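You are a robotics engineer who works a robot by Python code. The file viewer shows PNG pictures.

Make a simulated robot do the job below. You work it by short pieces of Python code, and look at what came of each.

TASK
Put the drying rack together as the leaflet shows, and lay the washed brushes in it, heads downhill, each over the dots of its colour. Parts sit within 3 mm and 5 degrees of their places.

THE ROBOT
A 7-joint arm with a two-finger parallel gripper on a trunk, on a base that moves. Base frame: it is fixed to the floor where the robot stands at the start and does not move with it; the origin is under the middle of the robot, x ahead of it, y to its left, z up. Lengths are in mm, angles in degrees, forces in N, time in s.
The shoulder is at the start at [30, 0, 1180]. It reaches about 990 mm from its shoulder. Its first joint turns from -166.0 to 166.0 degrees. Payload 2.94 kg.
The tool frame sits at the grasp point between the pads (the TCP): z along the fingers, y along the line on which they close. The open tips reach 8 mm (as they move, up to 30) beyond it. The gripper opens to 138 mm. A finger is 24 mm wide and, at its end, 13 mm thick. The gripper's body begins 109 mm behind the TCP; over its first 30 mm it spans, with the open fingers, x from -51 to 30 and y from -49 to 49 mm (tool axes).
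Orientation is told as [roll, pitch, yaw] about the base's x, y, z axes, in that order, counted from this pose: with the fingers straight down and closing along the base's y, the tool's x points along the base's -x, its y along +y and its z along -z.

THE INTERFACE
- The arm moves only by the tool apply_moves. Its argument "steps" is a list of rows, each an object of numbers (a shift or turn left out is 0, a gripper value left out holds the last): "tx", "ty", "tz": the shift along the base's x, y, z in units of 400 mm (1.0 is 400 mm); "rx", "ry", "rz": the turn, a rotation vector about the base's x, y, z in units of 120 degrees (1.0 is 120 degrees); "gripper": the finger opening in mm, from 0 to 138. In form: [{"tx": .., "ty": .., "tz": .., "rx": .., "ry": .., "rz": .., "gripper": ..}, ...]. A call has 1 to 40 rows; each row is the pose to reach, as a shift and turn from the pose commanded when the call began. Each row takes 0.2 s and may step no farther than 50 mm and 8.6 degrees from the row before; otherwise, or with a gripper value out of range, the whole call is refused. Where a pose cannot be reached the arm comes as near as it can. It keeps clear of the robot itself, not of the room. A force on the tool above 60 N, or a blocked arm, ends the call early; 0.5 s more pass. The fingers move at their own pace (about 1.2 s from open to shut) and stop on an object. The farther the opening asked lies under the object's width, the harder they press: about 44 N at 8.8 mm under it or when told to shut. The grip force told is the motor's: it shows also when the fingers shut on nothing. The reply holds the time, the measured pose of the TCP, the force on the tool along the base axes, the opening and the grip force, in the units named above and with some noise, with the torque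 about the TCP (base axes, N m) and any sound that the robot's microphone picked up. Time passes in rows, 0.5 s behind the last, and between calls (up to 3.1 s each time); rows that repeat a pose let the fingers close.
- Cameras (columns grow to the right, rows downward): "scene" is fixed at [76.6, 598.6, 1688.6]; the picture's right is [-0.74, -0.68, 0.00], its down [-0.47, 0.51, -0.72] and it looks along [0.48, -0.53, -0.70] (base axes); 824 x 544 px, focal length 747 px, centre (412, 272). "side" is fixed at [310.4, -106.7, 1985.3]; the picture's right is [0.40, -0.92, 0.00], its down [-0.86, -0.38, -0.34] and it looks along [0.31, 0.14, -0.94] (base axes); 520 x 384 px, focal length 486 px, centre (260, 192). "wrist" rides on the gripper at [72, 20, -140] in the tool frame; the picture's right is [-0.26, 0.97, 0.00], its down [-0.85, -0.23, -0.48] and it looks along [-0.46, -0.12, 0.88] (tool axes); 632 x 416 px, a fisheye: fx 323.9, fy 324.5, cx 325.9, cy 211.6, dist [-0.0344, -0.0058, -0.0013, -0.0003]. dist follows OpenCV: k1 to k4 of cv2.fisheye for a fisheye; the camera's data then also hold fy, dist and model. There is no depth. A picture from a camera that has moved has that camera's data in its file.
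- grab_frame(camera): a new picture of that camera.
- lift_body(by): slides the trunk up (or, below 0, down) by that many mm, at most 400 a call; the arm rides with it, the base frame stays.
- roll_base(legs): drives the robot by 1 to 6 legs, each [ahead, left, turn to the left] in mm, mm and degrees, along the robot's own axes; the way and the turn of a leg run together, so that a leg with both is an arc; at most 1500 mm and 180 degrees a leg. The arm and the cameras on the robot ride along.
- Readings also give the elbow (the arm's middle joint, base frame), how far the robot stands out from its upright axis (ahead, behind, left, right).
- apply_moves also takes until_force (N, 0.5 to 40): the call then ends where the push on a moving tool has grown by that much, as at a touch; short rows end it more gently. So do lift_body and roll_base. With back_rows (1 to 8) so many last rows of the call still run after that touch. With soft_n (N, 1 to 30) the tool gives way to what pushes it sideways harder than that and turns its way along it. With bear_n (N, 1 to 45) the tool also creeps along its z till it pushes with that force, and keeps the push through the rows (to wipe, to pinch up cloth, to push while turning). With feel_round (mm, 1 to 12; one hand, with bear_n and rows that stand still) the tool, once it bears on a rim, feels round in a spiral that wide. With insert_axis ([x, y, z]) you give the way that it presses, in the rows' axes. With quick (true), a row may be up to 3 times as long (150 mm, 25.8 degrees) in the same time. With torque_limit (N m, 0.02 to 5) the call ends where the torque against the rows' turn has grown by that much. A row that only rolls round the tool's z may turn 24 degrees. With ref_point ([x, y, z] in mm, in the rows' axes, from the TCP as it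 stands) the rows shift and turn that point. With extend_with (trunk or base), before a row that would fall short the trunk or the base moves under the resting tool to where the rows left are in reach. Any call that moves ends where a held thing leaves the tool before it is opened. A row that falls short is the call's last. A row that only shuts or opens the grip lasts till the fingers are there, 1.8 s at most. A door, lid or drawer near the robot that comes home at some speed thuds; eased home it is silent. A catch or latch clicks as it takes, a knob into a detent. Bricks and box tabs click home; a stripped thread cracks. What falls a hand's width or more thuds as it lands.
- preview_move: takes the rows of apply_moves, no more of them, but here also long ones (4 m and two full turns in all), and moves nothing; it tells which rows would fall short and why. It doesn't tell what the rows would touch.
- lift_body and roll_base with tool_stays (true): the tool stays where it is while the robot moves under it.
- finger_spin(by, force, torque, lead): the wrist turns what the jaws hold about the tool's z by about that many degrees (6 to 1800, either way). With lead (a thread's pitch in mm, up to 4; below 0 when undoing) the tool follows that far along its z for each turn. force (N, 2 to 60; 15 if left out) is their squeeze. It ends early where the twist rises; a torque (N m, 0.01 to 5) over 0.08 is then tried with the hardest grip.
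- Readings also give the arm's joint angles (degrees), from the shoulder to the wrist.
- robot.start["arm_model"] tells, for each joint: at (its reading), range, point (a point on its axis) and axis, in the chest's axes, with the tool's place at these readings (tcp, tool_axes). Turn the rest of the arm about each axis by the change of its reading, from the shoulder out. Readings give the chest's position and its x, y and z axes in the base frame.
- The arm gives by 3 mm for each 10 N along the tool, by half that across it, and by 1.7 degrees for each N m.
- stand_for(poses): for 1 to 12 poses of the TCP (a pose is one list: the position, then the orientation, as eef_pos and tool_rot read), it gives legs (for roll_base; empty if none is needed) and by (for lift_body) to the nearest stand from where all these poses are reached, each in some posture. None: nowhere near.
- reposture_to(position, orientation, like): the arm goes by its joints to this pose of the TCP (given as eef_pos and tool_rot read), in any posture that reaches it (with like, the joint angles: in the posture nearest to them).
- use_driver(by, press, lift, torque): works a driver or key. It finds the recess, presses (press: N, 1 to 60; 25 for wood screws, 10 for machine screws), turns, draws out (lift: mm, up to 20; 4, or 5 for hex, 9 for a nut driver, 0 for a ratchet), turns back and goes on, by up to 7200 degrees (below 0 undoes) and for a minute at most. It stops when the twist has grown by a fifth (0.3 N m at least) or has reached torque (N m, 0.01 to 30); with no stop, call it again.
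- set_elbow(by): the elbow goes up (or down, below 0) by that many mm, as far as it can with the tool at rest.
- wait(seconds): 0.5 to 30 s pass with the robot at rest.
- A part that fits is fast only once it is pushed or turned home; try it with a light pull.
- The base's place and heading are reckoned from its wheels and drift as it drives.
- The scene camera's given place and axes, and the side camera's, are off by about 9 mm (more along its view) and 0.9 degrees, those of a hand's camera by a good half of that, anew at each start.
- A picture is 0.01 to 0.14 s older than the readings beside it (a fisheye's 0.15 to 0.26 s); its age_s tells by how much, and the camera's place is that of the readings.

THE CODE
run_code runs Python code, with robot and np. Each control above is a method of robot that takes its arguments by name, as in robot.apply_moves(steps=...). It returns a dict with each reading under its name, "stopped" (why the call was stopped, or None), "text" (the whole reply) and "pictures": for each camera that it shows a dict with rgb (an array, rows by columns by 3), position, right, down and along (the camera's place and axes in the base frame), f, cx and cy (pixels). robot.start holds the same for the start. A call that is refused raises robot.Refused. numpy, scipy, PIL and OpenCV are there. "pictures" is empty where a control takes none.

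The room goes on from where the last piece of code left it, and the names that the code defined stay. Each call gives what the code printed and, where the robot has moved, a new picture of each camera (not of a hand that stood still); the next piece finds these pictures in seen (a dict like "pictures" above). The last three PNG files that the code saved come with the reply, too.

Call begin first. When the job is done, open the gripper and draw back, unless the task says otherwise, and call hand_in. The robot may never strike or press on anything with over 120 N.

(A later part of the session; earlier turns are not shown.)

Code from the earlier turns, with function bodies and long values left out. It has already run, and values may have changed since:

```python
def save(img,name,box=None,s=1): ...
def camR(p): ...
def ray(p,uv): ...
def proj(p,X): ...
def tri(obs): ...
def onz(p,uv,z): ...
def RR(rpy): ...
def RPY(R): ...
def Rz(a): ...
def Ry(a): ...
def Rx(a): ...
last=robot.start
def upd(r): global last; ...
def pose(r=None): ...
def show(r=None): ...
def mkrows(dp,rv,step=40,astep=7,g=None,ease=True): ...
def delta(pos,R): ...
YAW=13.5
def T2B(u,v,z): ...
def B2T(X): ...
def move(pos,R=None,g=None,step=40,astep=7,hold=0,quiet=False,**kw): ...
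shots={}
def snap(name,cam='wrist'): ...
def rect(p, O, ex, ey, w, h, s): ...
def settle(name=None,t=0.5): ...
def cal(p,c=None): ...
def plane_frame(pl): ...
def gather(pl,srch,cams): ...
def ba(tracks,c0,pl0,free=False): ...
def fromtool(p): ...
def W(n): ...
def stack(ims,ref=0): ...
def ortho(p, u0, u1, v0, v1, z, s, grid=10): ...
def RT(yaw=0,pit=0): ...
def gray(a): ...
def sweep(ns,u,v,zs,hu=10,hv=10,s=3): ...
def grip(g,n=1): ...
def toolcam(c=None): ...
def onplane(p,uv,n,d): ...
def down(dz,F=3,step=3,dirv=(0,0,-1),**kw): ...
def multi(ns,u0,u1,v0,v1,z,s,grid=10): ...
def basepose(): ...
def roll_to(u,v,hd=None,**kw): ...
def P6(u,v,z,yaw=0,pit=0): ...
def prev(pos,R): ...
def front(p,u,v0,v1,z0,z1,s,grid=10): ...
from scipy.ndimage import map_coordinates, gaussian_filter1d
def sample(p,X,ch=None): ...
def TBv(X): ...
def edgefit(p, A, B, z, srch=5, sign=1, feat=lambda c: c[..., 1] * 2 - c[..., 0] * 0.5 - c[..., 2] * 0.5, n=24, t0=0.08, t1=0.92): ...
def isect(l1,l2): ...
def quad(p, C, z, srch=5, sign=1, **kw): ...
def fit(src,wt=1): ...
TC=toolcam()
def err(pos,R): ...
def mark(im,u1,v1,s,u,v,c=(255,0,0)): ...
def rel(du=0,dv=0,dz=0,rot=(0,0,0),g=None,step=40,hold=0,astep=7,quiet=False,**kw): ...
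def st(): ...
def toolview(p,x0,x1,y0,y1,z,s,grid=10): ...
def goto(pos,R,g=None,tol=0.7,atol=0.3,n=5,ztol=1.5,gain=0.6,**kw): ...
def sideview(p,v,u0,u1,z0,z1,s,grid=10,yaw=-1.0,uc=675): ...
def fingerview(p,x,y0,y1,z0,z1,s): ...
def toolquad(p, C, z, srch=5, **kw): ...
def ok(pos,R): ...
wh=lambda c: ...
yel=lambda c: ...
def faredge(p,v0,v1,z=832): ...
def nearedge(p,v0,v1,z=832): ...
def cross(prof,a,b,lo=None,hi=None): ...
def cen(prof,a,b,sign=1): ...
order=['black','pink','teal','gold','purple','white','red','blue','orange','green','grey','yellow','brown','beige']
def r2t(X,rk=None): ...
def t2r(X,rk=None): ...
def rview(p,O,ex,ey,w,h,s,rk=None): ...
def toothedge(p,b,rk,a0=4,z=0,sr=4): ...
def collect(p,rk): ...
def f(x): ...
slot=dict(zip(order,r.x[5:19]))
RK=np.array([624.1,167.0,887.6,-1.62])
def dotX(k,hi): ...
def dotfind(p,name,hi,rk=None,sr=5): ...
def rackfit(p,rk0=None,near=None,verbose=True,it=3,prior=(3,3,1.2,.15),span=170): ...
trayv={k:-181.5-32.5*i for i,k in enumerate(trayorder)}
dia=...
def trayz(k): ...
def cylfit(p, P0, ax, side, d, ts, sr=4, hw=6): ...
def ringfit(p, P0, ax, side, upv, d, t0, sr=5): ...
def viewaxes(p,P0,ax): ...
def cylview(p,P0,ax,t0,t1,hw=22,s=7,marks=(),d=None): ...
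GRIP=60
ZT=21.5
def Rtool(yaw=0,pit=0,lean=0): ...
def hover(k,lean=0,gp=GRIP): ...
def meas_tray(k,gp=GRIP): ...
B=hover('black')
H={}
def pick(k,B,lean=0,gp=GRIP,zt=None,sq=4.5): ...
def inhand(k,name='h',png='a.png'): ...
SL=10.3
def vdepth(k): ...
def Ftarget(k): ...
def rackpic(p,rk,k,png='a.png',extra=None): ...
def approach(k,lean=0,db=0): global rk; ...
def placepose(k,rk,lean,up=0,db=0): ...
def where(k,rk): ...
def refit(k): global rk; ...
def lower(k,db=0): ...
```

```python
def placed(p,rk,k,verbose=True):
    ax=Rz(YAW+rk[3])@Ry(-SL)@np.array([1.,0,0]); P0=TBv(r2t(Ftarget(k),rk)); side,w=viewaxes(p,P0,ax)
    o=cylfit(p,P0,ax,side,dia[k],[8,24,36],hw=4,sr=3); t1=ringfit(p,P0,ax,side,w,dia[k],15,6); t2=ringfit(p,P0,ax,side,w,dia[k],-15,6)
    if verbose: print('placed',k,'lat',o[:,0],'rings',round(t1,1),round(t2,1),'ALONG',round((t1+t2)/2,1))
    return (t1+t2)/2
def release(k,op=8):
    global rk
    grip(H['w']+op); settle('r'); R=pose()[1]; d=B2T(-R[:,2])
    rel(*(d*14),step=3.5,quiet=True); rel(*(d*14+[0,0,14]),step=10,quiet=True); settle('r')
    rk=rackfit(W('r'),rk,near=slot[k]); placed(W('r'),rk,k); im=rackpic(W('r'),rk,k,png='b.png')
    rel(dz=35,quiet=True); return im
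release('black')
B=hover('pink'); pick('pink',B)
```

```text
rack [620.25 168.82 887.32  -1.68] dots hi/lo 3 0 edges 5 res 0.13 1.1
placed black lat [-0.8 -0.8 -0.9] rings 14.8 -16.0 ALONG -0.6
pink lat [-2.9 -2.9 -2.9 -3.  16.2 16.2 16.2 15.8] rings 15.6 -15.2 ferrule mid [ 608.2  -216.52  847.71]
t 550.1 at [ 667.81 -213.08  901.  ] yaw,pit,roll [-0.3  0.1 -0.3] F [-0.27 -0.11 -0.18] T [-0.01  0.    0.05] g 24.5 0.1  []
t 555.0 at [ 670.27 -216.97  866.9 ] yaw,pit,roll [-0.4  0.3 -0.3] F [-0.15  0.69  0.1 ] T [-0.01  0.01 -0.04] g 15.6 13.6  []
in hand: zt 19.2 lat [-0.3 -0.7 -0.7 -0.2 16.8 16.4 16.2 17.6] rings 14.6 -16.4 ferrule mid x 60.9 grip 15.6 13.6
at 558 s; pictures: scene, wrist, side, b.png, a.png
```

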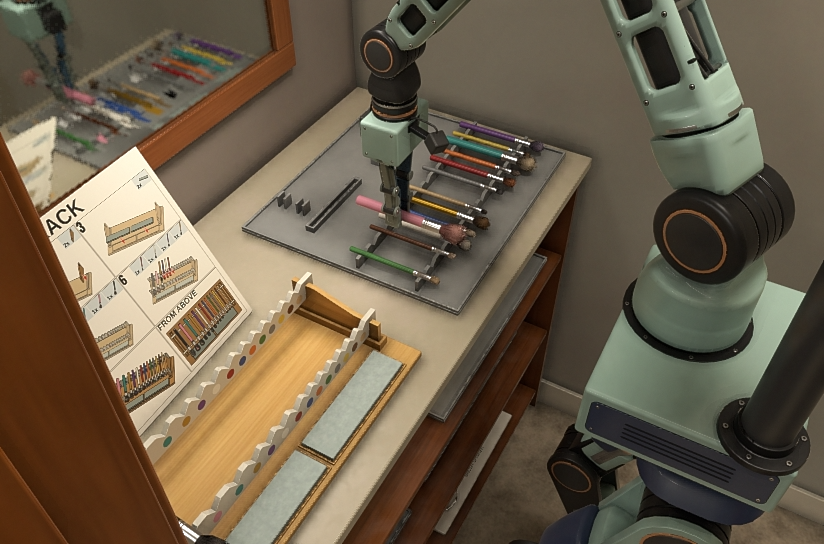

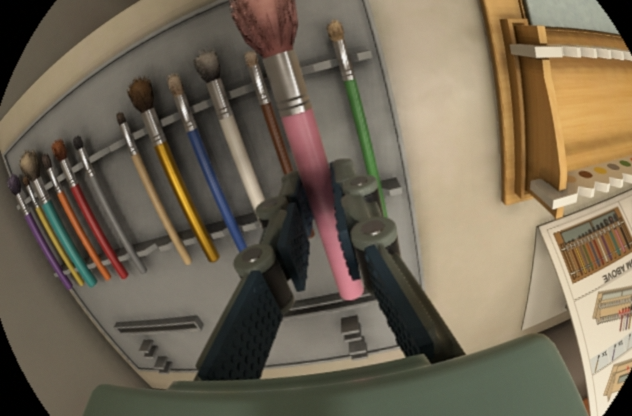

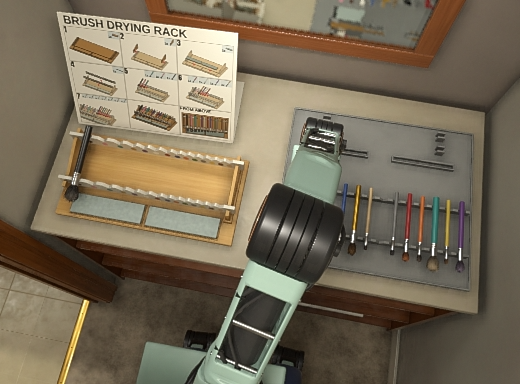

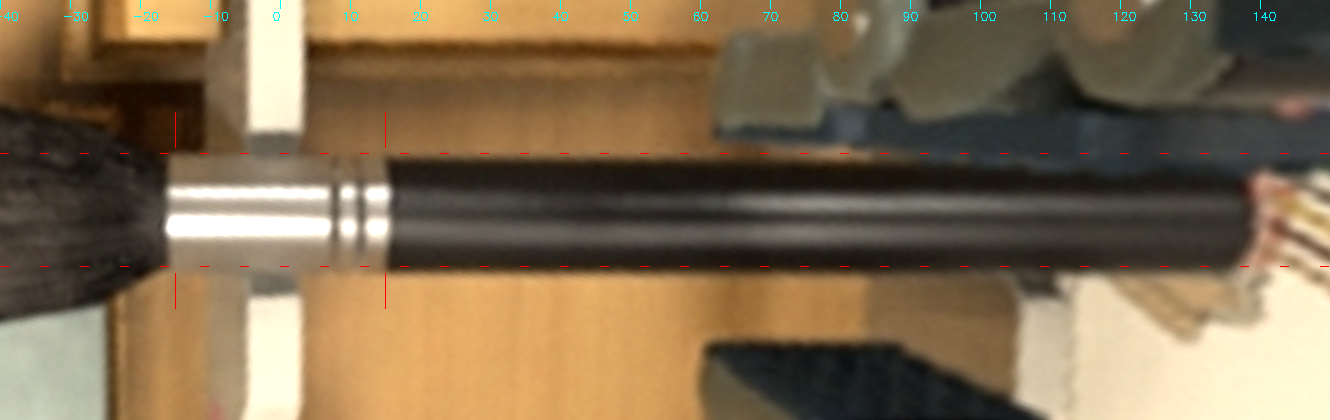

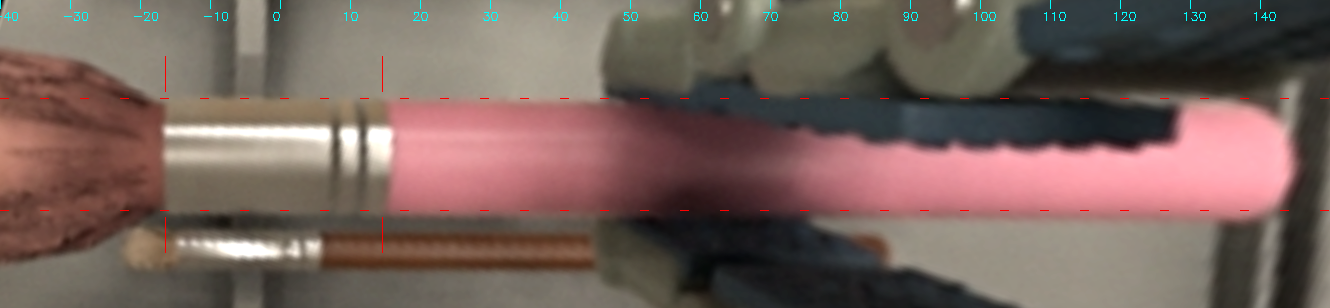

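```python
def finish(k,db=0,tol=1.3,tolb=1.7):
    e,e2=lower(k,db)
    for i in range(3):
        b=(e[1]+e2[1])/2-db
        if abs(e[0]-0.3)<tol and abs(b)<tolb and e[2]<0.8: return True
        rel(-(e[0]-0.3)*0.6,-b*0.7,3,step=1.5,hold=1,quiet=True)
        e,e2=refit(k); b=(e[1]+e2[1])/2-db
        if abs(e[0]-0.3)>1 or abs(b)>1: rel(-(e[0]-0.3)*0.6,-b*0.6,0,hold=2,quiet=True)
        rel(dz=-9,step=0.8,until_force=1.8,quiet=True); e,e2=refit(k)
    b=(e[1]+e2[1])/2-db
    return abs(e[0]-0.3)<tol and abs(b)<tolb and e[2]<0.8
def place(k,lean=0,db=0,op=8):
    approach(k,lean,db); good=finish(k,db)
    if good: release(k,op)
    else: print('NOT RELEASED'); rackpic(W('h'),rk,k,png='b.png')
    return good
for k in trayv: trayv[k]-=1.5*(trayv[k]>-400)
if place('pink'):
    B=hover('teal'); pick('teal',B)
```

```text
rack [623.67 168.03 887.78  -1.68] dots hi/lo 3 0 edges 6 res 0.13 0.4
  err along 0.7, across low -2.2 high -1.4, above low 13.8 high 14.0
rack [621.76 168.1  886.73  -1.67] dots hi/lo 3 0 edges 6 res 0.08 0.9
  err along 1.4, across low 0.2 high -0.2, above low 6.1 high 5.9
t 567.1 at [684.56 300.91 923.2 ] yaw,pit,roll [ -2.   -10.2   -0.16] F [-0.13 -0.17 -0.55] T [ 0.02 -0.04 -0.03] g 15.6 13.8  []
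  err along 1.4, across low 0.2 high -0.2, above low 6.1 high 5.9
t 571.4 at [683.98 300.63 915.3 ] yaw,pit,roll [ -1.89 -10.1   -0.14] F [-0.24 -0.56  0.9 ] T [-0.02  0.03  0.05] g 15.6 13.6 stopped in row 11: the force on the tool changed by as much as was asked; the commanded pose now lies on the row's line, as far along as the tool got []
rack [623.67 167.97 887.97  -1.65] dots hi/lo 2 3 edges 6 res 0.23 1.0
  err along -1.0, across low -0.0 high -0.3, above low -2.9 high -3.2
rack [623.25 168.42 887.41  -1.67] dots hi/lo 2 1 edges 6 res 0.14 0.5
  err along 0.4, across low -0.5 high -0.9, above low -0.3 high -0.5
t 575.8 at [684.76 300.04 915.4 ] yaw,pit,roll [ -1.89 -10.1   -0.14] F [0.14 0.58 0.  ] T [0.   0.05 0.04] g 15.6 13.5 stopped in row 8: the force on the tool changed by as much as was asked; the commanded pose now lies on the row's line, as far along as the tool got []
rack [622.77 167.07 887.84  -1.62] dots hi/lo 2 2 edges 6 res 0.25 0.6
  err along 0.7, across low 0.1 high -0.2, above low -2.7 high -3.1
rack [622.83 168.7  887.16  -1.62] dots hi/lo 2 0 edges 6 res 0.04 0.6
placed pink lat [-0.4 -0.5 -0.6] rings 14.5 -15.7 ALONG -0.6
teal lat [ 1.2  1.4  1.3  1.2 15.6 14.  13.8 13.8] rings 15.1 -16.0 ferrule mid [ 607.55 -537.34  847.  ]
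t 589.0 at [ 666.04 -539.59  899.2 ] yaw,pit,roll [-0.5 -0.1 -0.1] F [ 0.26  0.01 -0.06] T [-0.03 -0.   -0.01] g 23.6 0.1  []
t 593.2 at [ 668.39 -537.07  867.1 ] yaw,pit,roll [-0.5 -0.1 -0.1] F [0.06 0.09 0.4 ] T [0.01 0.01 0.04] g 14.3 13.2  []
in hand: zt 20.1 lat [-0.6 -0.5 -0.6 -0.1 16.4 14.2 14.  16.2] rings 14.8 -16.7 ferrule mid x 60.95 grip 14.3 13.4
at 597 s; pictures: scene, wrist, side, b.png, a.png
```

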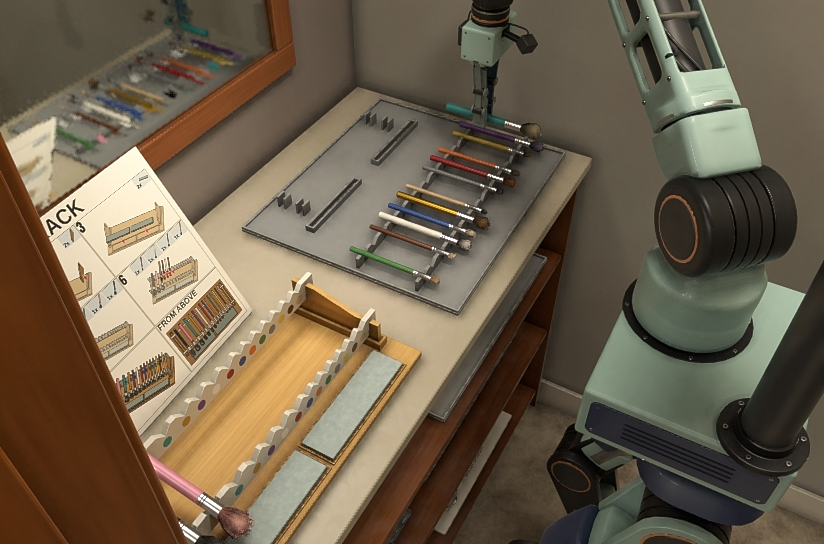

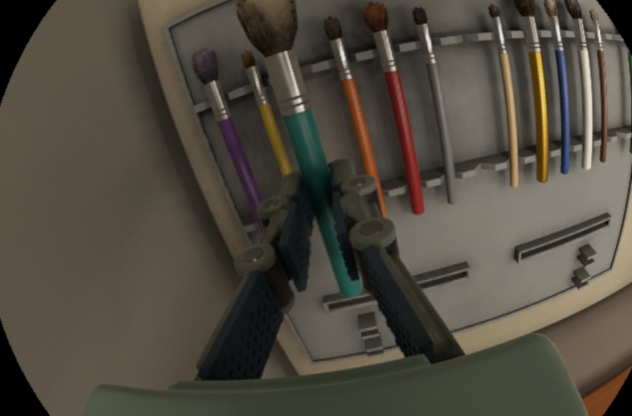

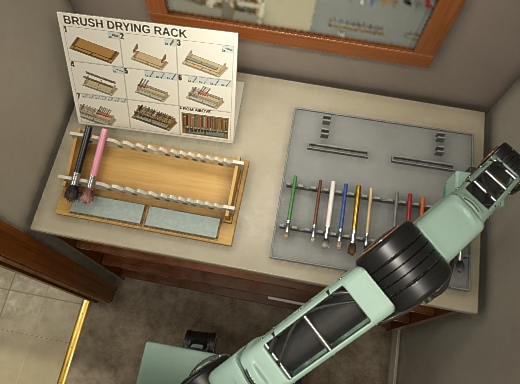

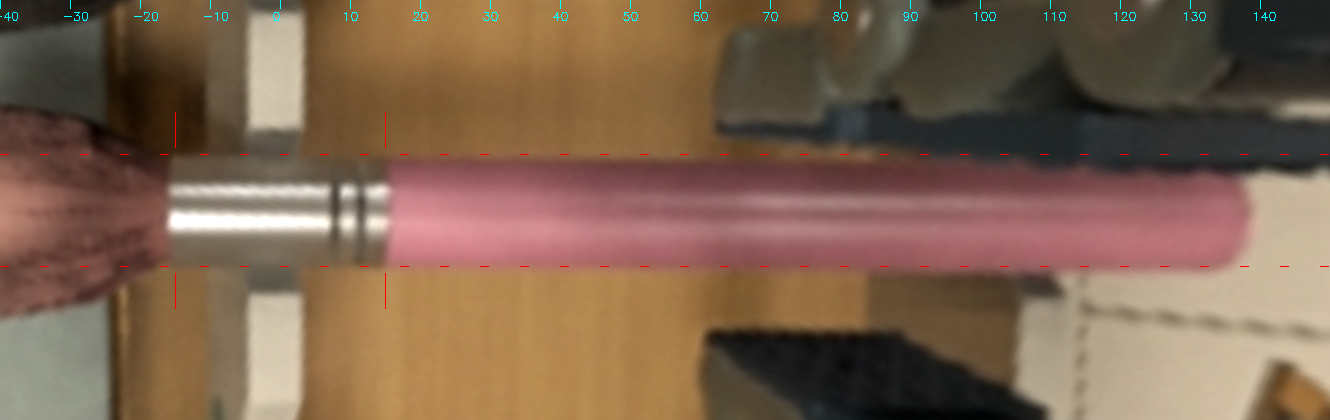

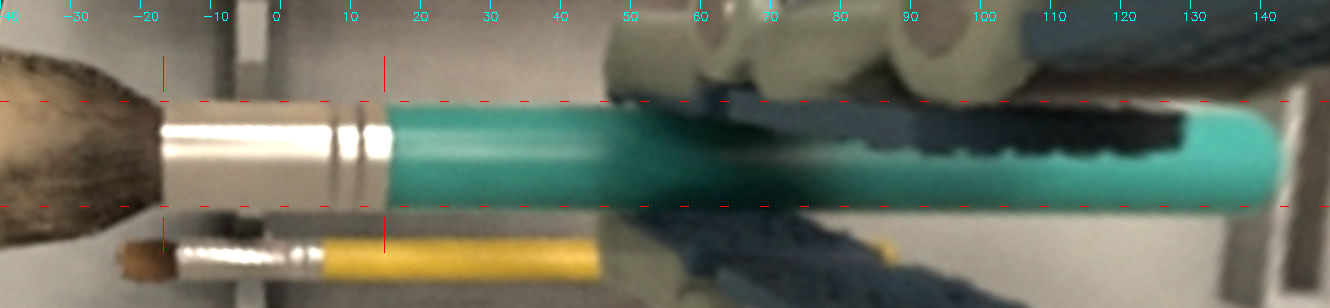

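```python
def trayz(k): return 838.4+0.707*dia[k]
H['zt']-=2; dia['teal']=14.2; inhand('teal',png=None)
def finish(k,db=0,tol=1.2,tolb=1.6,ta=0.5):
    e,e2=lower(k,db)
    for i in range(3):
        b=(e[1]+e2[1])/2-db
        if abs(e[0]-ta)<tol and abs(b)<tolb and e[2]<1.6 and touched: return True
        rel(-(e[0]-ta)*0.6,-b*0.7,3,step=1.5,hold=1,quiet=True)
        e,e2=refit(k); b=(e[1]+e2[1])/2-db
        if abs(e[0]-ta)>1 or abs(b)>1: rel(-(e[0]-ta)*0.6,-b*0.6,0,hold=2,quiet=True)
        e,e2=touchdown(k)
    b=(e[1]+e2[1])/2-db
    return abs(e[0]-ta)<tol and abs(b)<tolb and e[2]<1.6 and touched
def touchdown(k):
    global touched
    rows=mkrows(np.array([0,0,-9.]),np.zeros(3),0.8); r=upd(robot.apply_moves(steps=rows,until_force=1.8)); touched=bool(r['stopped'])
    print('  touch' if touched else '  NO TOUCH',end=' '); return refit(k)
def lower(k,db=0):
    e,e2=where(k,rk); a=0.5-e[0]; b=db-(e[1]+e2[1])/2
    rel(a*0.8,b*0.8,-max(0,min(e[2]-3.5,4)),step=1.5,hold=1,until_force=2,quiet=True)
    return touchdown(k)
if place('teal'):
    B=hover('gold'); pick('gold',B)
```

```text
in hand: zt 18.1 lat [-1.9 -0.2 -0.3  0.1 13.  14.  14.  15.8] rings 14.5 -16.6 ferrule mid x 61.05 grip 14.3 13.4
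rack [623.68 168.21 887.06  -1.65] dots hi/lo 4 1 edges 8 res 0.18 1.6
  err along 1.4, across low -2.7 high -2.4, above low 15.1 high 14.3
rack [622.59 168.39 887.45  -1.66] dots hi/lo 3 2 edges 8 res 0.12 0.6
  err along 0.1, across low 0.2 high 0.5, above low 6.5 high 7.1
t 606.6 at [683.08 261.77 922.4 ] yaw,pit,roll [ -1.67 -10.59  -0.5 ] F [-0.06  0.25 -0.06] T [ 0.01 -0.01  0.  ] g 14.3 13.4  []
  err along 0.1, across low 0.2 high 0.5, above low 6.5 high 7.1
  touch rack [623.34 168.54 887.21  -1.67] dots hi/lo 3 2 edges 8 res 0.09 0.4
  err along -0.2, across low -0.9 high -0.6, above low -2.2 high -1.8
rack [623.26 169.02 887.88  -1.67] dots hi/lo 3 2 edges 8 res 0.03 0.9
placed teal lat [-2.4 -0.4 -0.5] rings 14.3 -16.5 ALONG -1.1
gold lat [-1.   0.3  0.3  0.3 10.8 10.8 10.8 10.8] rings 14.7 -16.4 ferrule mid [ 607.15 -344.79  846.88]
t 623.3 at [ 666.88 -344.6   899.4 ] yaw,pit,roll [-0.2 -0.1 -0.1] F [ 0.01  0.02 -0.19] T [ 0.01 -0.    0.03] g 20.4 0.2  []
t 628.4 at [ 666.96 -345.55  868.  ] yaw,pit,roll [-0.4 -0.1 -0. ] F [-0.1   0.82  0.13] T [ 0.01 -0.02  0.01] g 11.8 17.2  []
in hand: zt 21.1 lat [-1.7 -0.4 -0.5 -0.1 10.8 11.  11.  12. ] rings 16.3 -14.9 ferrule mid x 59.3 grip 11.8 17.2
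at 632 s; pictures: scene, wrist, side, b.png, a.png
```

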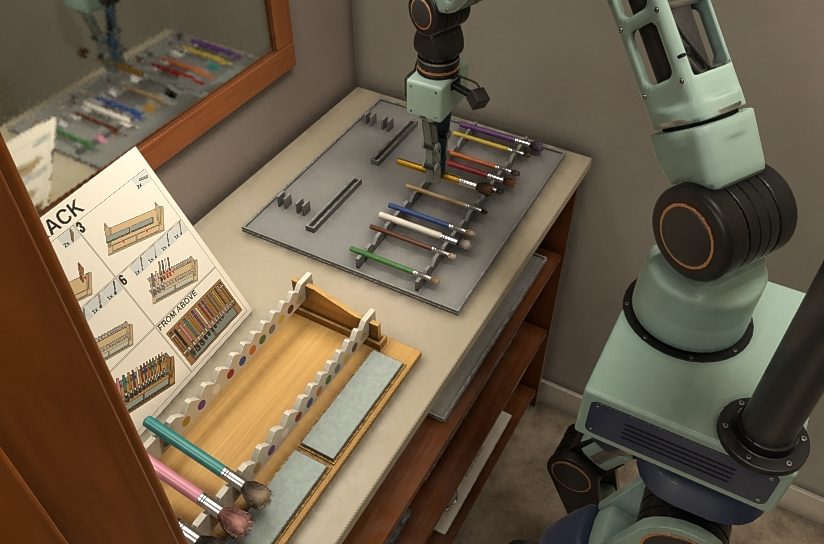

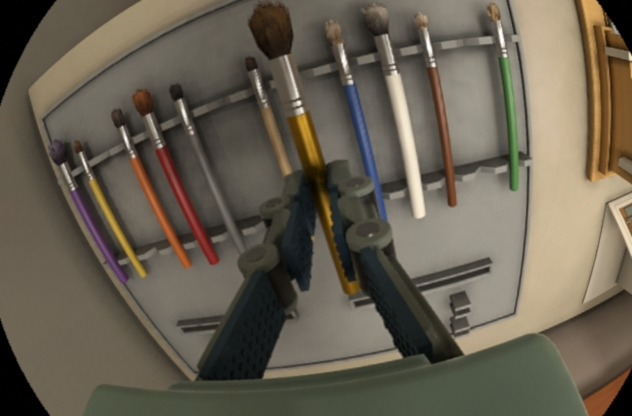

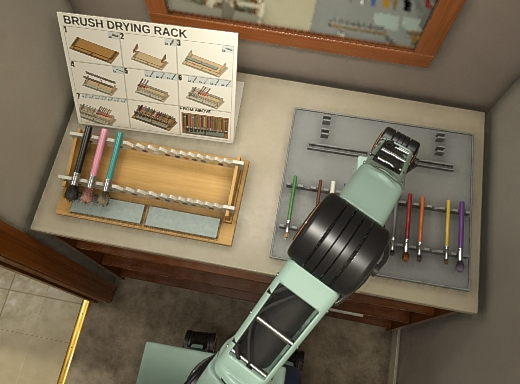

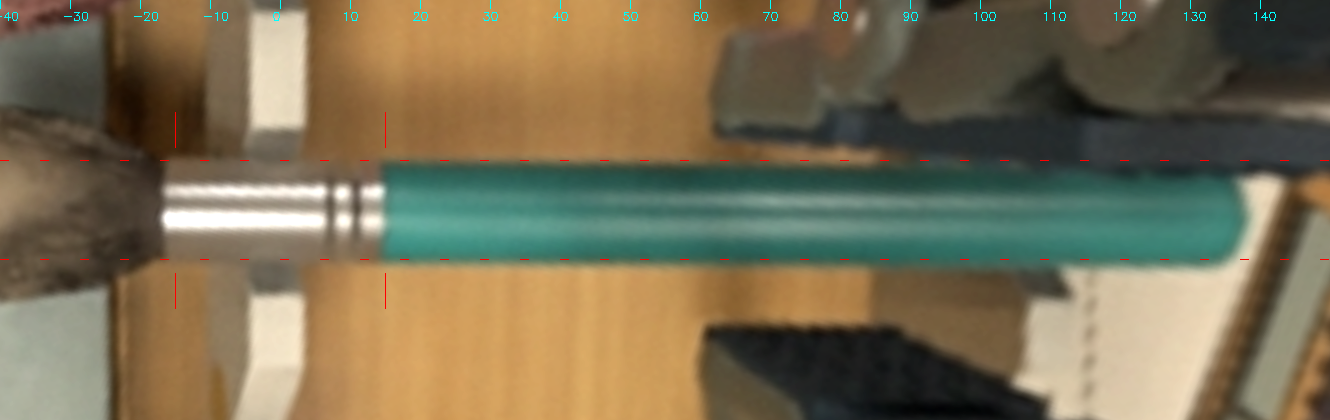

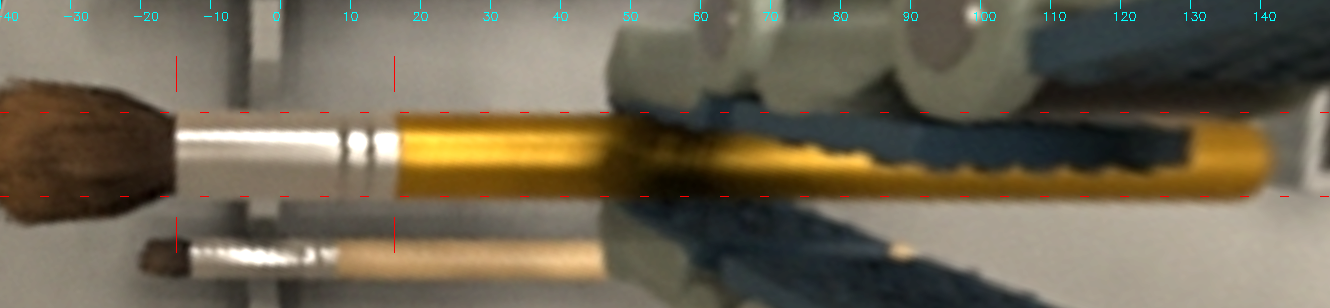

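```python
TA=1.1
def lower(k,db=0):
    e,e2=where(k,rk); a=TA-e[0]; b=db-(e[1]+e2[1])/2
    rel(a*0.8,b*0.8,-max(0,min(e[2]-3,4)),step=1.5,hold=1,until_force=2,quiet=True)
    return touchdown(k)
def place(k,lean=0,db=0,op=8):
    approach(k,lean,db); good=finish(k,db,tol=1.15,ta=TA)
    if good: release(k,op)
    else: print('NOT RELEASED'); rackpic(W('h'),rk,k,png='b.png')
    return good
dia['gold']=11.4; H['y']=-0.3
if place('gold',20,op=7):
    move(T2B(660,-110,985),Rtool(),g=21,quiet=True,step=45)
    move(T2B(668,-560,935),Rtool(-0.4),quiet=True,step=45); settle('w'); st()
    save(ortho(W('w'),560,1040,-720,-540,824,2.5,20),'a.png')
```

```text
rack [623.42 166.21 887.95  -1.66] dots hi/lo 4 5 edges 10 res 0.19 0.5
  err along -0.6, across low -0.7 high -0.4, above low 12.4 high 12.2
rack [622.86 167.84 886.83  -1.67] dots hi/lo 4 5 edges 10 res 0.21 0.9
  err along -0.4, across low 0.6 high 1.0, above low 6.3 high 6.1
t 640.4 at [679.81 219.88 920.8 ] yaw,pit,roll [  2.03 -10.22  20.04] F [-0.16  0.09 -0.36] T [0.   0.01 0.  ] g 11.8 16.8  []
  err along -0.4, across low 0.6 high 1.0, above low 6.3 high 6.1
  touch rack [623.2  165.84 886.58  -1.57] dots hi/lo 4 5 edges 10 res 0.27 0.7
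  err along 0.7, across low 0.4 high 0.8, above low -1.3 high -1.4
rack [624.96 168.04 888.21  -1.56] dots hi/lo 4 5 edges 10 res 0.22 1.4
placed gold lat [-0.6  0.3  0.2] rings 15.7 -15.2 ALONG 0.3
t 655.8 at [ 668.03 -555.7   936.  ] yaw,pit,roll [-0.6 -0.1 -0.2] F [-0.34 -0.18 -0.02] T [ 0.   -0.03  0.02] g 20.8 0.0  []
at 656 s; pictures: scene, wrist, side, b.png, a.png
```

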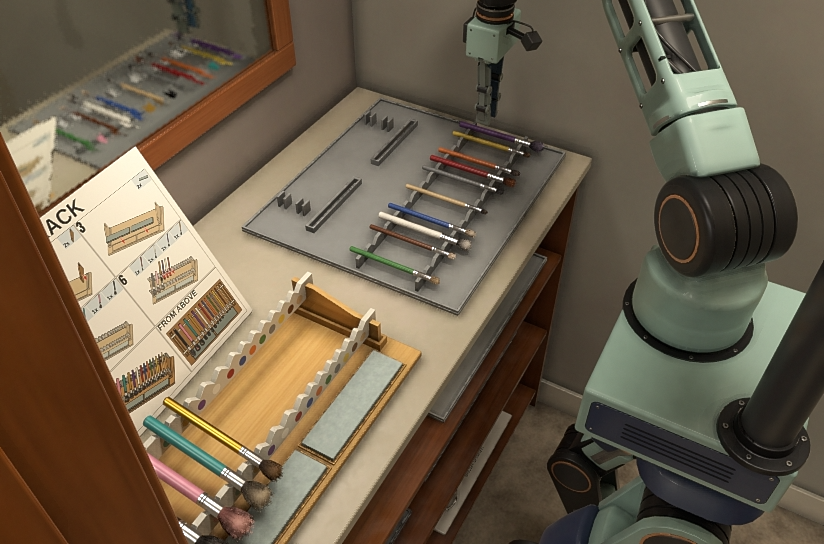

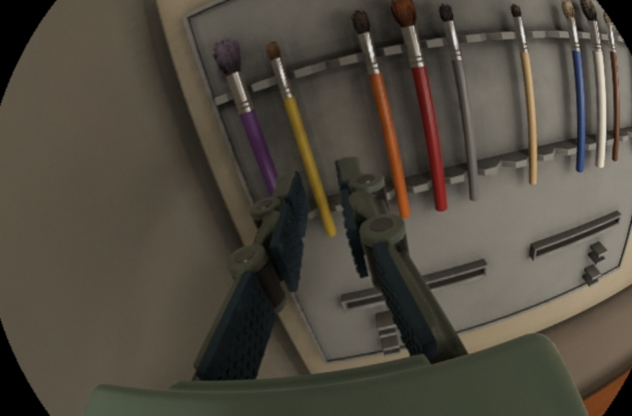

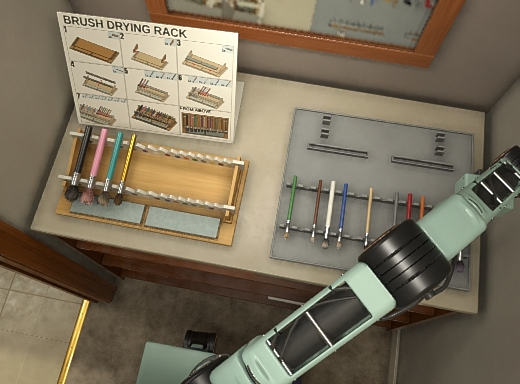

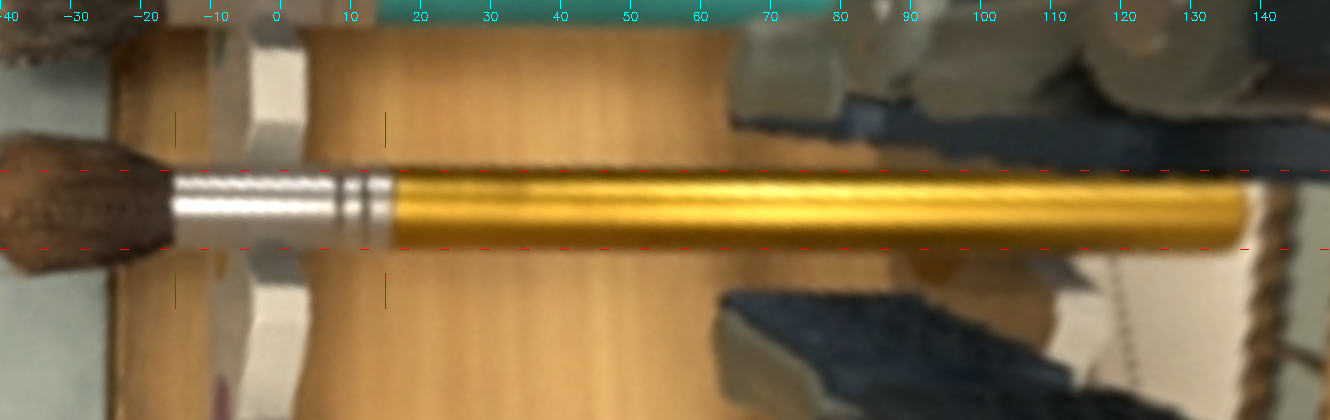

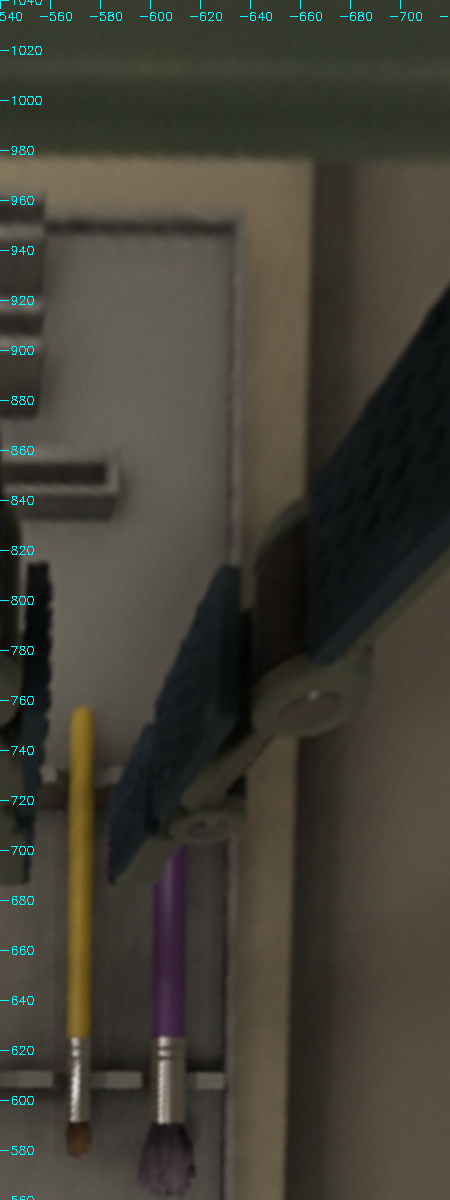

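```python
def hover(k,lean=0,gp=GRIP):
    R=Rtool(-0.4,0,lean); A=T2B(608+gp,trayv[k],trayz(k)); tcp=A-R[:,2]*ZT; upv=-R[:,2]
    cur=B2T(pose()[0])
    if cur[1]>-100: move(T2B(660,-110,975),Rtool(),g=dia[k]+9,quiet=True,step=45)
    assert ok(tcp+upv*70,R) and ok(tcp,R)
    move(tcp+upv*70,R,g=dia[k]+9,quiet=True,step=45); move(tcp+upv*28,R,quiet=True,step=15); settle('h')
    return meas_tray(k,gp)
def pick(k,B,lean=0,gp=GRIP,zt=None,sq=4.5):
    P1,ax,t1,t2=B; zt=zt or (19.5 if dia[k]>13 else 20.5 if dia[k]>10 else 21.5)
    assert 28.5<t1-t2<33,(t1,t2)
    R=Rtool(-0.4,0,lean); tcp=P1+ax*((t1+t2)/2+gp)-R[:,2]*zt; upv=-R[:,2]
    move(tcp+upv*16,R,quiet=True,step=6)
    e=(tcp-pose()[0])@R; assert abs(e[1])<2.8,e
    move(tcp,R,quiet=True,step=3.5,until_force=2.5); assert not last['stopped']
    for i in range(3):
        e=B2T(tcp-pose()[0])
        if abs(e[1])<1.0 and abs(e[2])<0.8: break
        rel(0,e[1]*.7,e[2]*.7,hold=2,quiet=True)
    grip(max(3.0,dia[k]-sq)); settle('g'); st(); assert last['gripper_force']>6 and last['grip_width']>dia[k]-3
    p,Rc=pose(); H.update(k=k,zt=float((P1+ax*gp-p)@Rc[:,2]),w=last['grip_width'],gp=gp,y=-0.3)
    rel(dz=14,step=4,quiet=True); rel(*B2T(upv*60),step=20,quiet=True); settle('h'); inhand(k)
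trayv['purple']=-602.5; trayv['yellow']=-570
B=hover('purple',-12); pick('purple',B,-12)
```

```text
purple lat [ 4.  -0.   0.1 -0.  10.8 11.2 11.2 11. ] rings 15.0 -15.9 ferrule mid [ 607.55 -602.04  846.88]
t 658.9 at [ 667.36 -592.77  896.  ] yaw,pit,roll [ -0.27   0.16 -11.8 ] F [-0.2  -0.25 -0.02] T [-0.02  0.   -0.02] g 20.8 0.1  []
t 663.9 at [ 668.77 -598.04  867.  ] yaw,pit,roll [ -0.43  -0.11 -12.2 ] F [0.2  0.76 0.21] T [ 0.02 -0.03  0.  ] g 11.9 21.6  []
in hand: zt 20.6 lat [-1.9 -0.3 -0.3 -0.2 10.8 11.2 11.2 11.8] rings 14.5 -16.4 ferrule mid x 60.95 grip 11.5 21.8
at 667 s; pictures: scene, wrist, side, a.png
```

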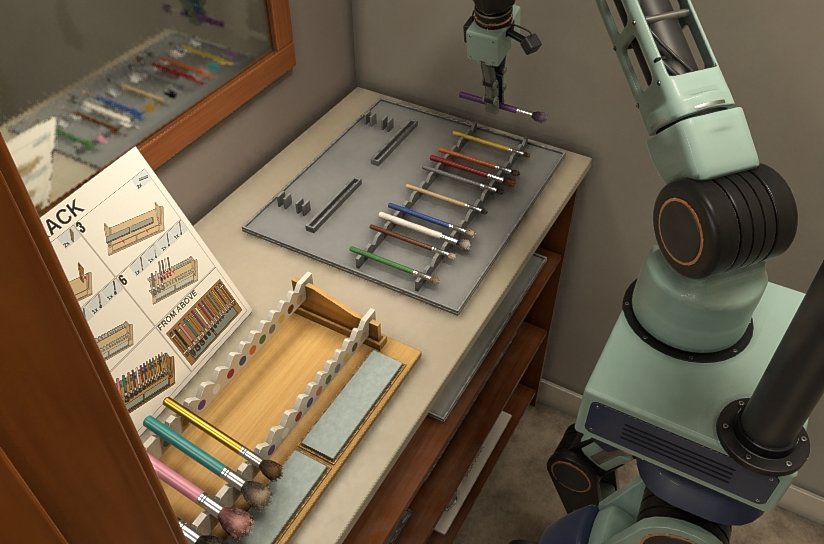

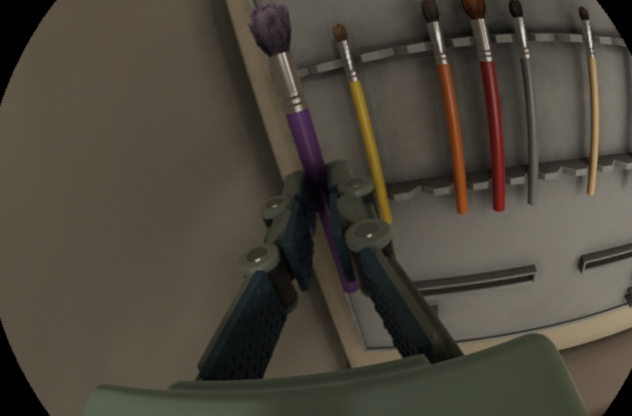

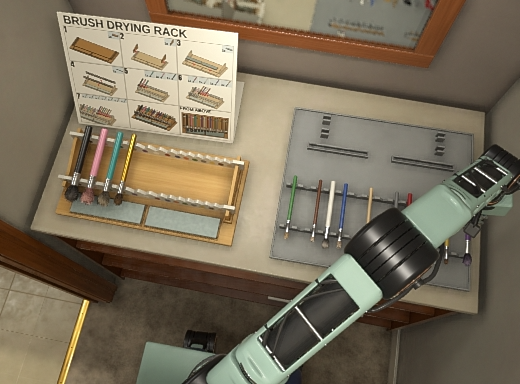

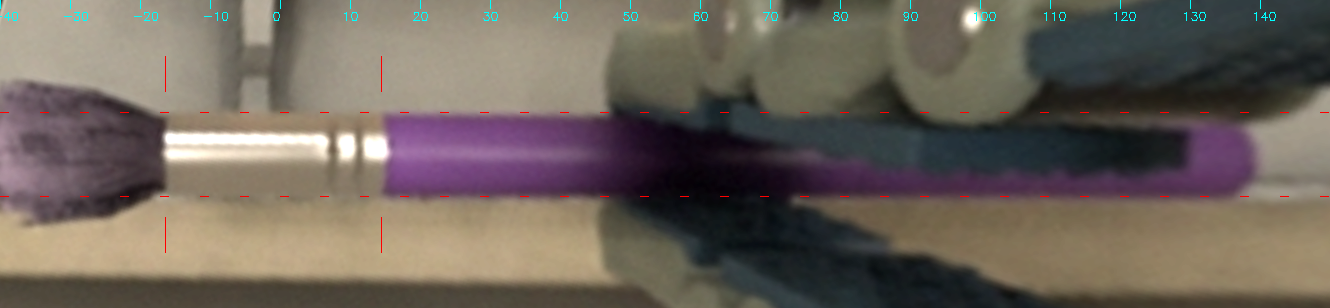

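```python
dia['purple']=11.4; dia['white']=11.6; dia['red']=11.3
if place('purple',25,op=7):
    save(rackpic(W('r'),rk,'purple',png=None),'c.png')
    B=hover('white'); pick('white',B)
    place('white',25,op=7)
```

```text
rack [623.84 166.61 886.75  -1.53] dots hi/lo 4 4 edges 11 res 0.23 0.7
  err along -0.4, across low 0.1 high -0.3, above low 13.9 high 13.5
rack [623.4  166.55 887.84  -1.6 ] dots hi/lo 4 4 edges 11 res 0.25 0.9
  err along -0.0, across low 0.5 high -0.0, above low 6.3 high 5.9
t 676.9 at [681.57 187.78 920.9 ] yaw,pit,roll [  2.49 -10.09  24.94] F [0.13 0.07 0.03] T [ 0.02 -0.04  0.02] g 11.5 22.3  []
  err along -0.0, across low 0.5 high -0.0, above low 6.3 high 5.9
  touch rack [623.74 166.47 888.47  -1.55] dots hi/lo 4 4 edges 11 res 0.24 0.7
  err along 1.0, across low 1.0 high 0.6, above low -1.0 high -1.4
rack [624.27 165.76 887.77  -1.54] dots hi/lo 5 4 edges 11 res 0.24 2.4
placed purple lat [-0.4  0.3  0.2] rings 16.0 -14.8 ALONG 0.6
white lat [-3.3 -2.1 -2.2 -2.1 10.4 11.8 11.8 11.8] rings 12.5 -15.0 ferrule mid [ 606.75 -282.25  846.6 ]
t 692.1 at [ 669.47 -281.98  897.6 ] yaw,pit,roll [-0.3 -0.2 -0.2] F [-0.03 -0.21  0.36] T [0.04 0.01 0.01] g 21.0 0.0  []
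Traceback (most recent call last):
  File "code77", line 4, in <module>
    B=hover('white'); pick('white',B)
                      ~~~~^^^^^^^^^^^
  File "code76", line 10, in pick
    assert 28.5<t1-t2<33,(t1,t2)
           ^^^^^^^^^^^^^
AssertionError: (np.float64(12.499999999999984), np.float64(-14.9999999999999))
at 692 s; pictures: scene, wrist, side, b.png, c.png, a.png
```

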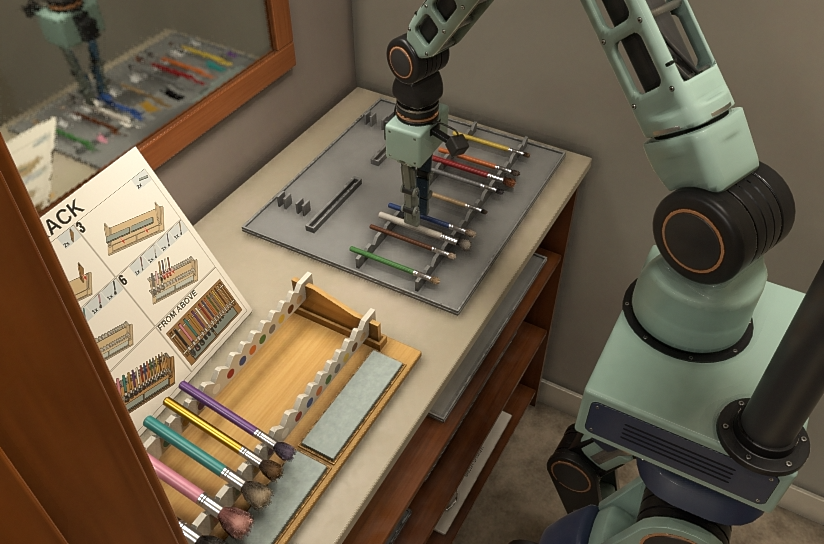

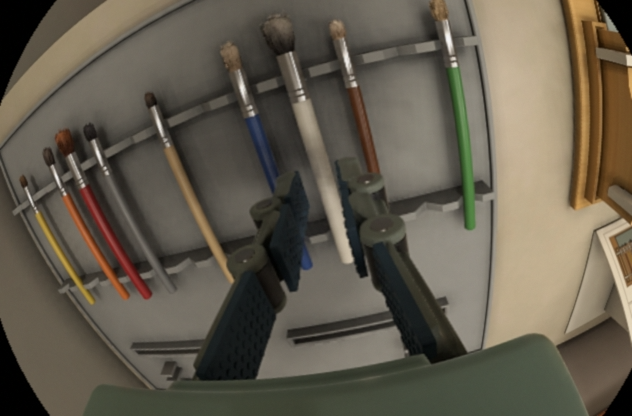

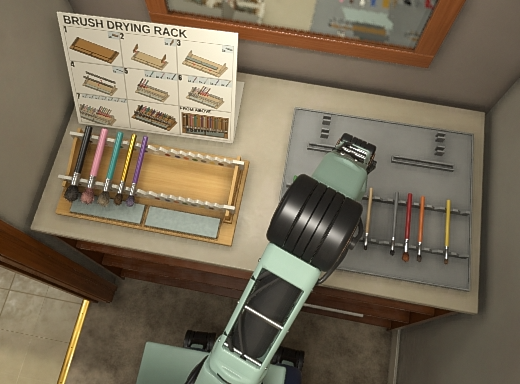

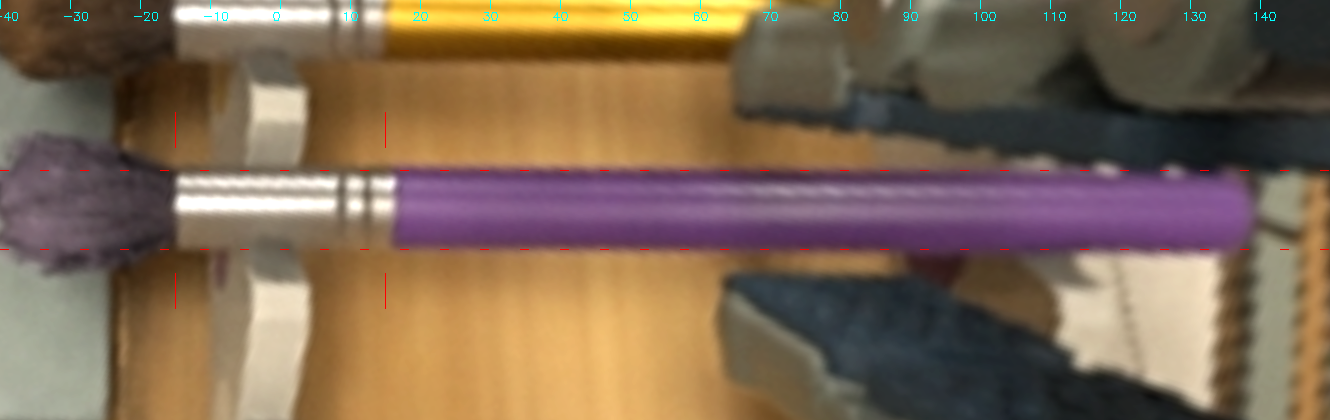

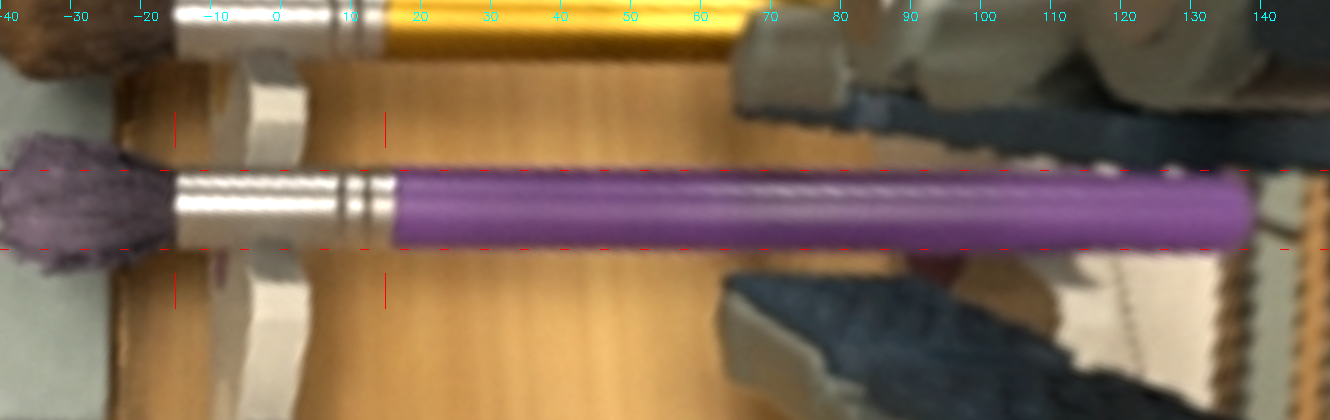

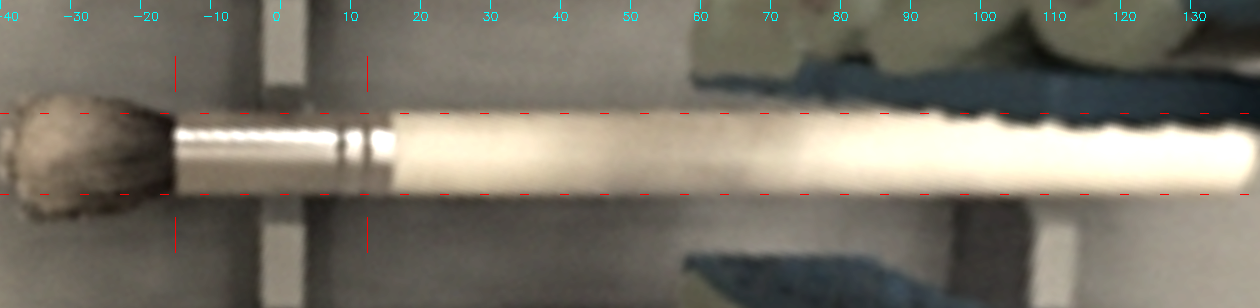

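```python
def ferrule(p,P0,ax,side,upv,d,sr=5):
    tt=np.arange(-15.5-sr-3,15.5+sr+3,0.1); G=0
    for a in np.radians([-50,-30,-10,10,30,50]):
        X=P0+tt[:,None]*ax+d/2*(np.cos(a)*upv+np.sin(a)*side)
        L=np.log(np.clip(sample(p,X),0,255)+15); F=np.stack([L.mean(-1),2.5*(L[:,0]-L[:,1]),2.5*(L[:,2]-L[:,1])],-1)
        G=G+np.linalg.norm(gaussian_filter1d(F,6,axis=0,order=1),axis=1)
    G=np.nan_to_num(G); best=(0,0,0)
    for n in range(303,314):
        sc=G[:-n]+G[n:]; c=(tt[:-n]+tt[n:])/2; sc[abs(c)>sr]=0; j=sc.argmax()
        if sc[j]>best[0]: best=(sc[j],tt[j+n],tt[j])
    return best[1:]
def meas_tray(k,gp=GRIP):
    p=W('h'); ax=Rz(YAW-0.4)@np.array([1.,0,0]); P0=T2B(608,trayv[k]+.4,trayz(k)); side,w=viewaxes(p,P0,ax)
    o=cylfit(p,P0,ax,side,dia[k],[22,31,40,50],hw=4,sr=4.5); assert np.ptp(np.sort(o[:,0])[1:3])<0.8,o
    off=np.median(o[:,0])/(side@(Rz(YAW)@[0,1,0]))
    P1=P0+Rz(YAW)@np.array([0,off,0]); t1,t2=ferrule(p,P1,ax,side,w,dia[k])
    print(k,'lat',o.T.ravel(),'ferrule mid',B2T(P1+ax*(t1+t2)/2))
    H['trayim']=cylview(p,P1,ax,-40,150,hw=16,s=5,marks=(t1,t2),d=dia[k])
    return P1,ax,t1,t2
def inhand(k,name='h',png=None):
    q=dict(TC); q['rgb']=shots[name]['rgb']; ax=np.array([-1.,0,0]); P0=np.array([H['gp'],0,H['zt']]); side,w=viewaxes(q,P0,ax)
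    o=cylfit(q,P0,ax,side,dia[k],[22,30,min(38,H['gp']-18)],hw=3,sr=2); t1,t2=ferrule(q,P0,ax,side,w,dia[k])
    H['fx']=H['gp']-(t1+t2)/2
    print('in hand: zt',round(H['zt'],1),'lat',o.T.ravel(),'ferrule mid x',round(H['fx'],2),'grip',last['grip_width'],last['gripper_force'])
    H['im']=im=cylview(q,P0,ax,-40,150,hw=16,s=5,marks=(t1,t2),d=dia[k])
    if png: save(im,png)
    return im
def placed(p,rk,k,verbose=True):
    ax=Rz(YAW+rk[3])@Ry(-SL)@np.array([1.,0,0]); P0=TBv(r2t(Ftarget(k),rk)); side,w=viewaxes(p,P0,ax)
    o=cylfit(p,P0,ax,side,dia[k],[22,32,42],hw=4,sr=3); t1,t2=ferrule(p,P0,ax,side,w,dia[k],6)
    if verbose: print('placed',k,'lat',o[:,0],'ALONG',round((t1+t2)/2,1))
    return (t1+t2)/2
def rackpic(p,rk,k,png='a.png',extra=None):
    ax=Rz(YAW+rk[3])@Ry(-SL)@np.array([1.,0,0]); P0=TBv(r2t(Ftarget(k),rk))
    im=cylview(p,P0,ax,-40,150,hw=32,s=5,marks=(-15,15),d=dia[k])
    if extra is not None: im=np.vstack([extra,im])
    if png: save(im,png)
    return im
def release(k,op=8):
    global rk
    grip(H['w']+op); settle('r'); R=pose()[1]; d=B2T(-R[:,2])
    rel(*(d*14),step=3.5,quiet=True); rel(*(d*10+[0,0,18]),step=10,quiet=True); settle('r')
    rk=rackfit(W('r'),rk,near=slot[k]); placed(W('r'),rk,k)
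    i=order.index(k)
    if i: placed(W('r'),rk,order[i-1])
    im=rackpic(W('r'),rk,k,png=k+'.png',extra=H['im'])
    rel(dz=35,quiet=True); return im
B=meas_tray('white'); pick('white',B)
if place('white',25,op=7):
    B=hover('red'); pick('red',B); place('red',25,op=7)
```

```text
white lat [-2.1 -2.2 -2.2 -2.1 11.8 11.8 11.8 11.8] ferrule mid [ 608.25 -282.26  846.6 ]
t 696.3 at [ 669.02 -282.59  867.7 ] yaw,pit,roll [-0.5 -0.2  0.1] F [0.67 3.34 2.51] T [ 0.05 -0.01  0.04] g 11.1 22.3  []
in hand: zt 21.1 lat [-0.2 -0.3 -0.3 11.8 11.8 11.6] ferrule mid x 60.2 grip 11.1 22.4
rack [623.01 166.88 887.02  -1.57] dots hi/lo 5 5 edges 12 res 0.32 0.9
  err along 1.6, across low -0.8 high -0.8, above low 15.0 high 14.6
rack [624.26 166.77 888.19  -1.65] dots hi/lo 5 6 edges 12 res 0.29 1.0
  err along -0.6, across low 0.5 high 0.3, above low 5.3 high 4.6
t 708.3 at [680.38 159.27 920.5 ] yaw,pit,roll [ 2.54 -9.86 25.15] F [-0.19  0.29  0.4 ] T [-0.   -0.02 -0.02] g 11.1 22.7  []
  err along -0.6, across low 0.5 high 0.3, above low 5.3 high 4.6
  touch rack [624.22 167.81 887.56  -1.65] dots hi/lo 5 6 edges 12 res 0.25 1.0
  err along -0.3, across low 0.7 high 0.4, above low -1.5 high -2.2
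rack [624.06 166.26 888.87  -1.66] dots hi/lo 5 6 edges 12 res 0.28 1.1
  err along 0.9, across low 0.2 high -0.1, above low 1.3 high 0.6
  touch rack [623.8  167.2  888.39  -1.67] dots hi/lo 5 6 edges 12 res 0.24 1.0
  err along 1.0, across low 0.6 high 0.4, above low -1.3 high -2.0
rack [622.95 166.11 888.72  -1.67] dots hi/lo 5 5 edges 12 res 0.24 0.8
placed white lat [-0.1 -0.1 -0.2] ALONG 0.6
placed purple lat [0.8 0.7 0.6] ALONG 0.6
red lat [ 0.5  0.5  0.5  0.4 10.1 10.1 10.1 10.1] ferrule mid [ 607.1  -473.09  846.39]
t 734.2 at [ 667.1  -473.93  866.7 ] yaw,pit,roll [-0.4  0.2 -0.1] F [ 0.12  0.45 -0.17] T [-0.    0.03  0.02] g 10.9 24.6  []
in hand: zt 20.3 lat [-0.2 -0.2 -0.3 10.1 10.1 10.1] ferrule mid x 59.35 grip 10.7 24.9
rack [625.73 166.96 887.16  -1.49] dots hi/lo 4 5 edges 12 res 0.16 1.3
  err along 1.5, across low -1.0 high -1.4, above low 13.4 high 13.6
rack [623.92 167.17 886.85  -1.56] dots hi/lo 4 6 edges 12 res 0.15 1.2
  err along 0.4, across low -0.0 high 0.7, above low 6.3 high 6.9
t 746.4 at [679.26 131.05 919.8 ] yaw,pit,roll [  3.35 -10.25  25.08] F [-0.1  -0.08 -0.54] T [-0.01  0.02  0.06] g 10.7 25.3  []
  err along 0.4, across low -0.0 high 0.7, above low 6.3 high 6.9
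  touch rack [624.18 165.03 887.44  -1.55] dots hi/lo 4 6 edges 12 res 0.23 1.3
  err along 1.0, across low 0.3 high 1.0, above low -1.4 high -0.8
rack [623.96 166.76 888.09  -1.61] dots hi/lo 4 4 edges 12 res 0.19 1.2
placed red lat [ 0.2  0.1 -0. ] ALONG 0.1
placed white lat [0.4 0.5 0.5] ALONG 0.5
at 756 s; pictures: scene, wrist, side, white.png, red.png
```

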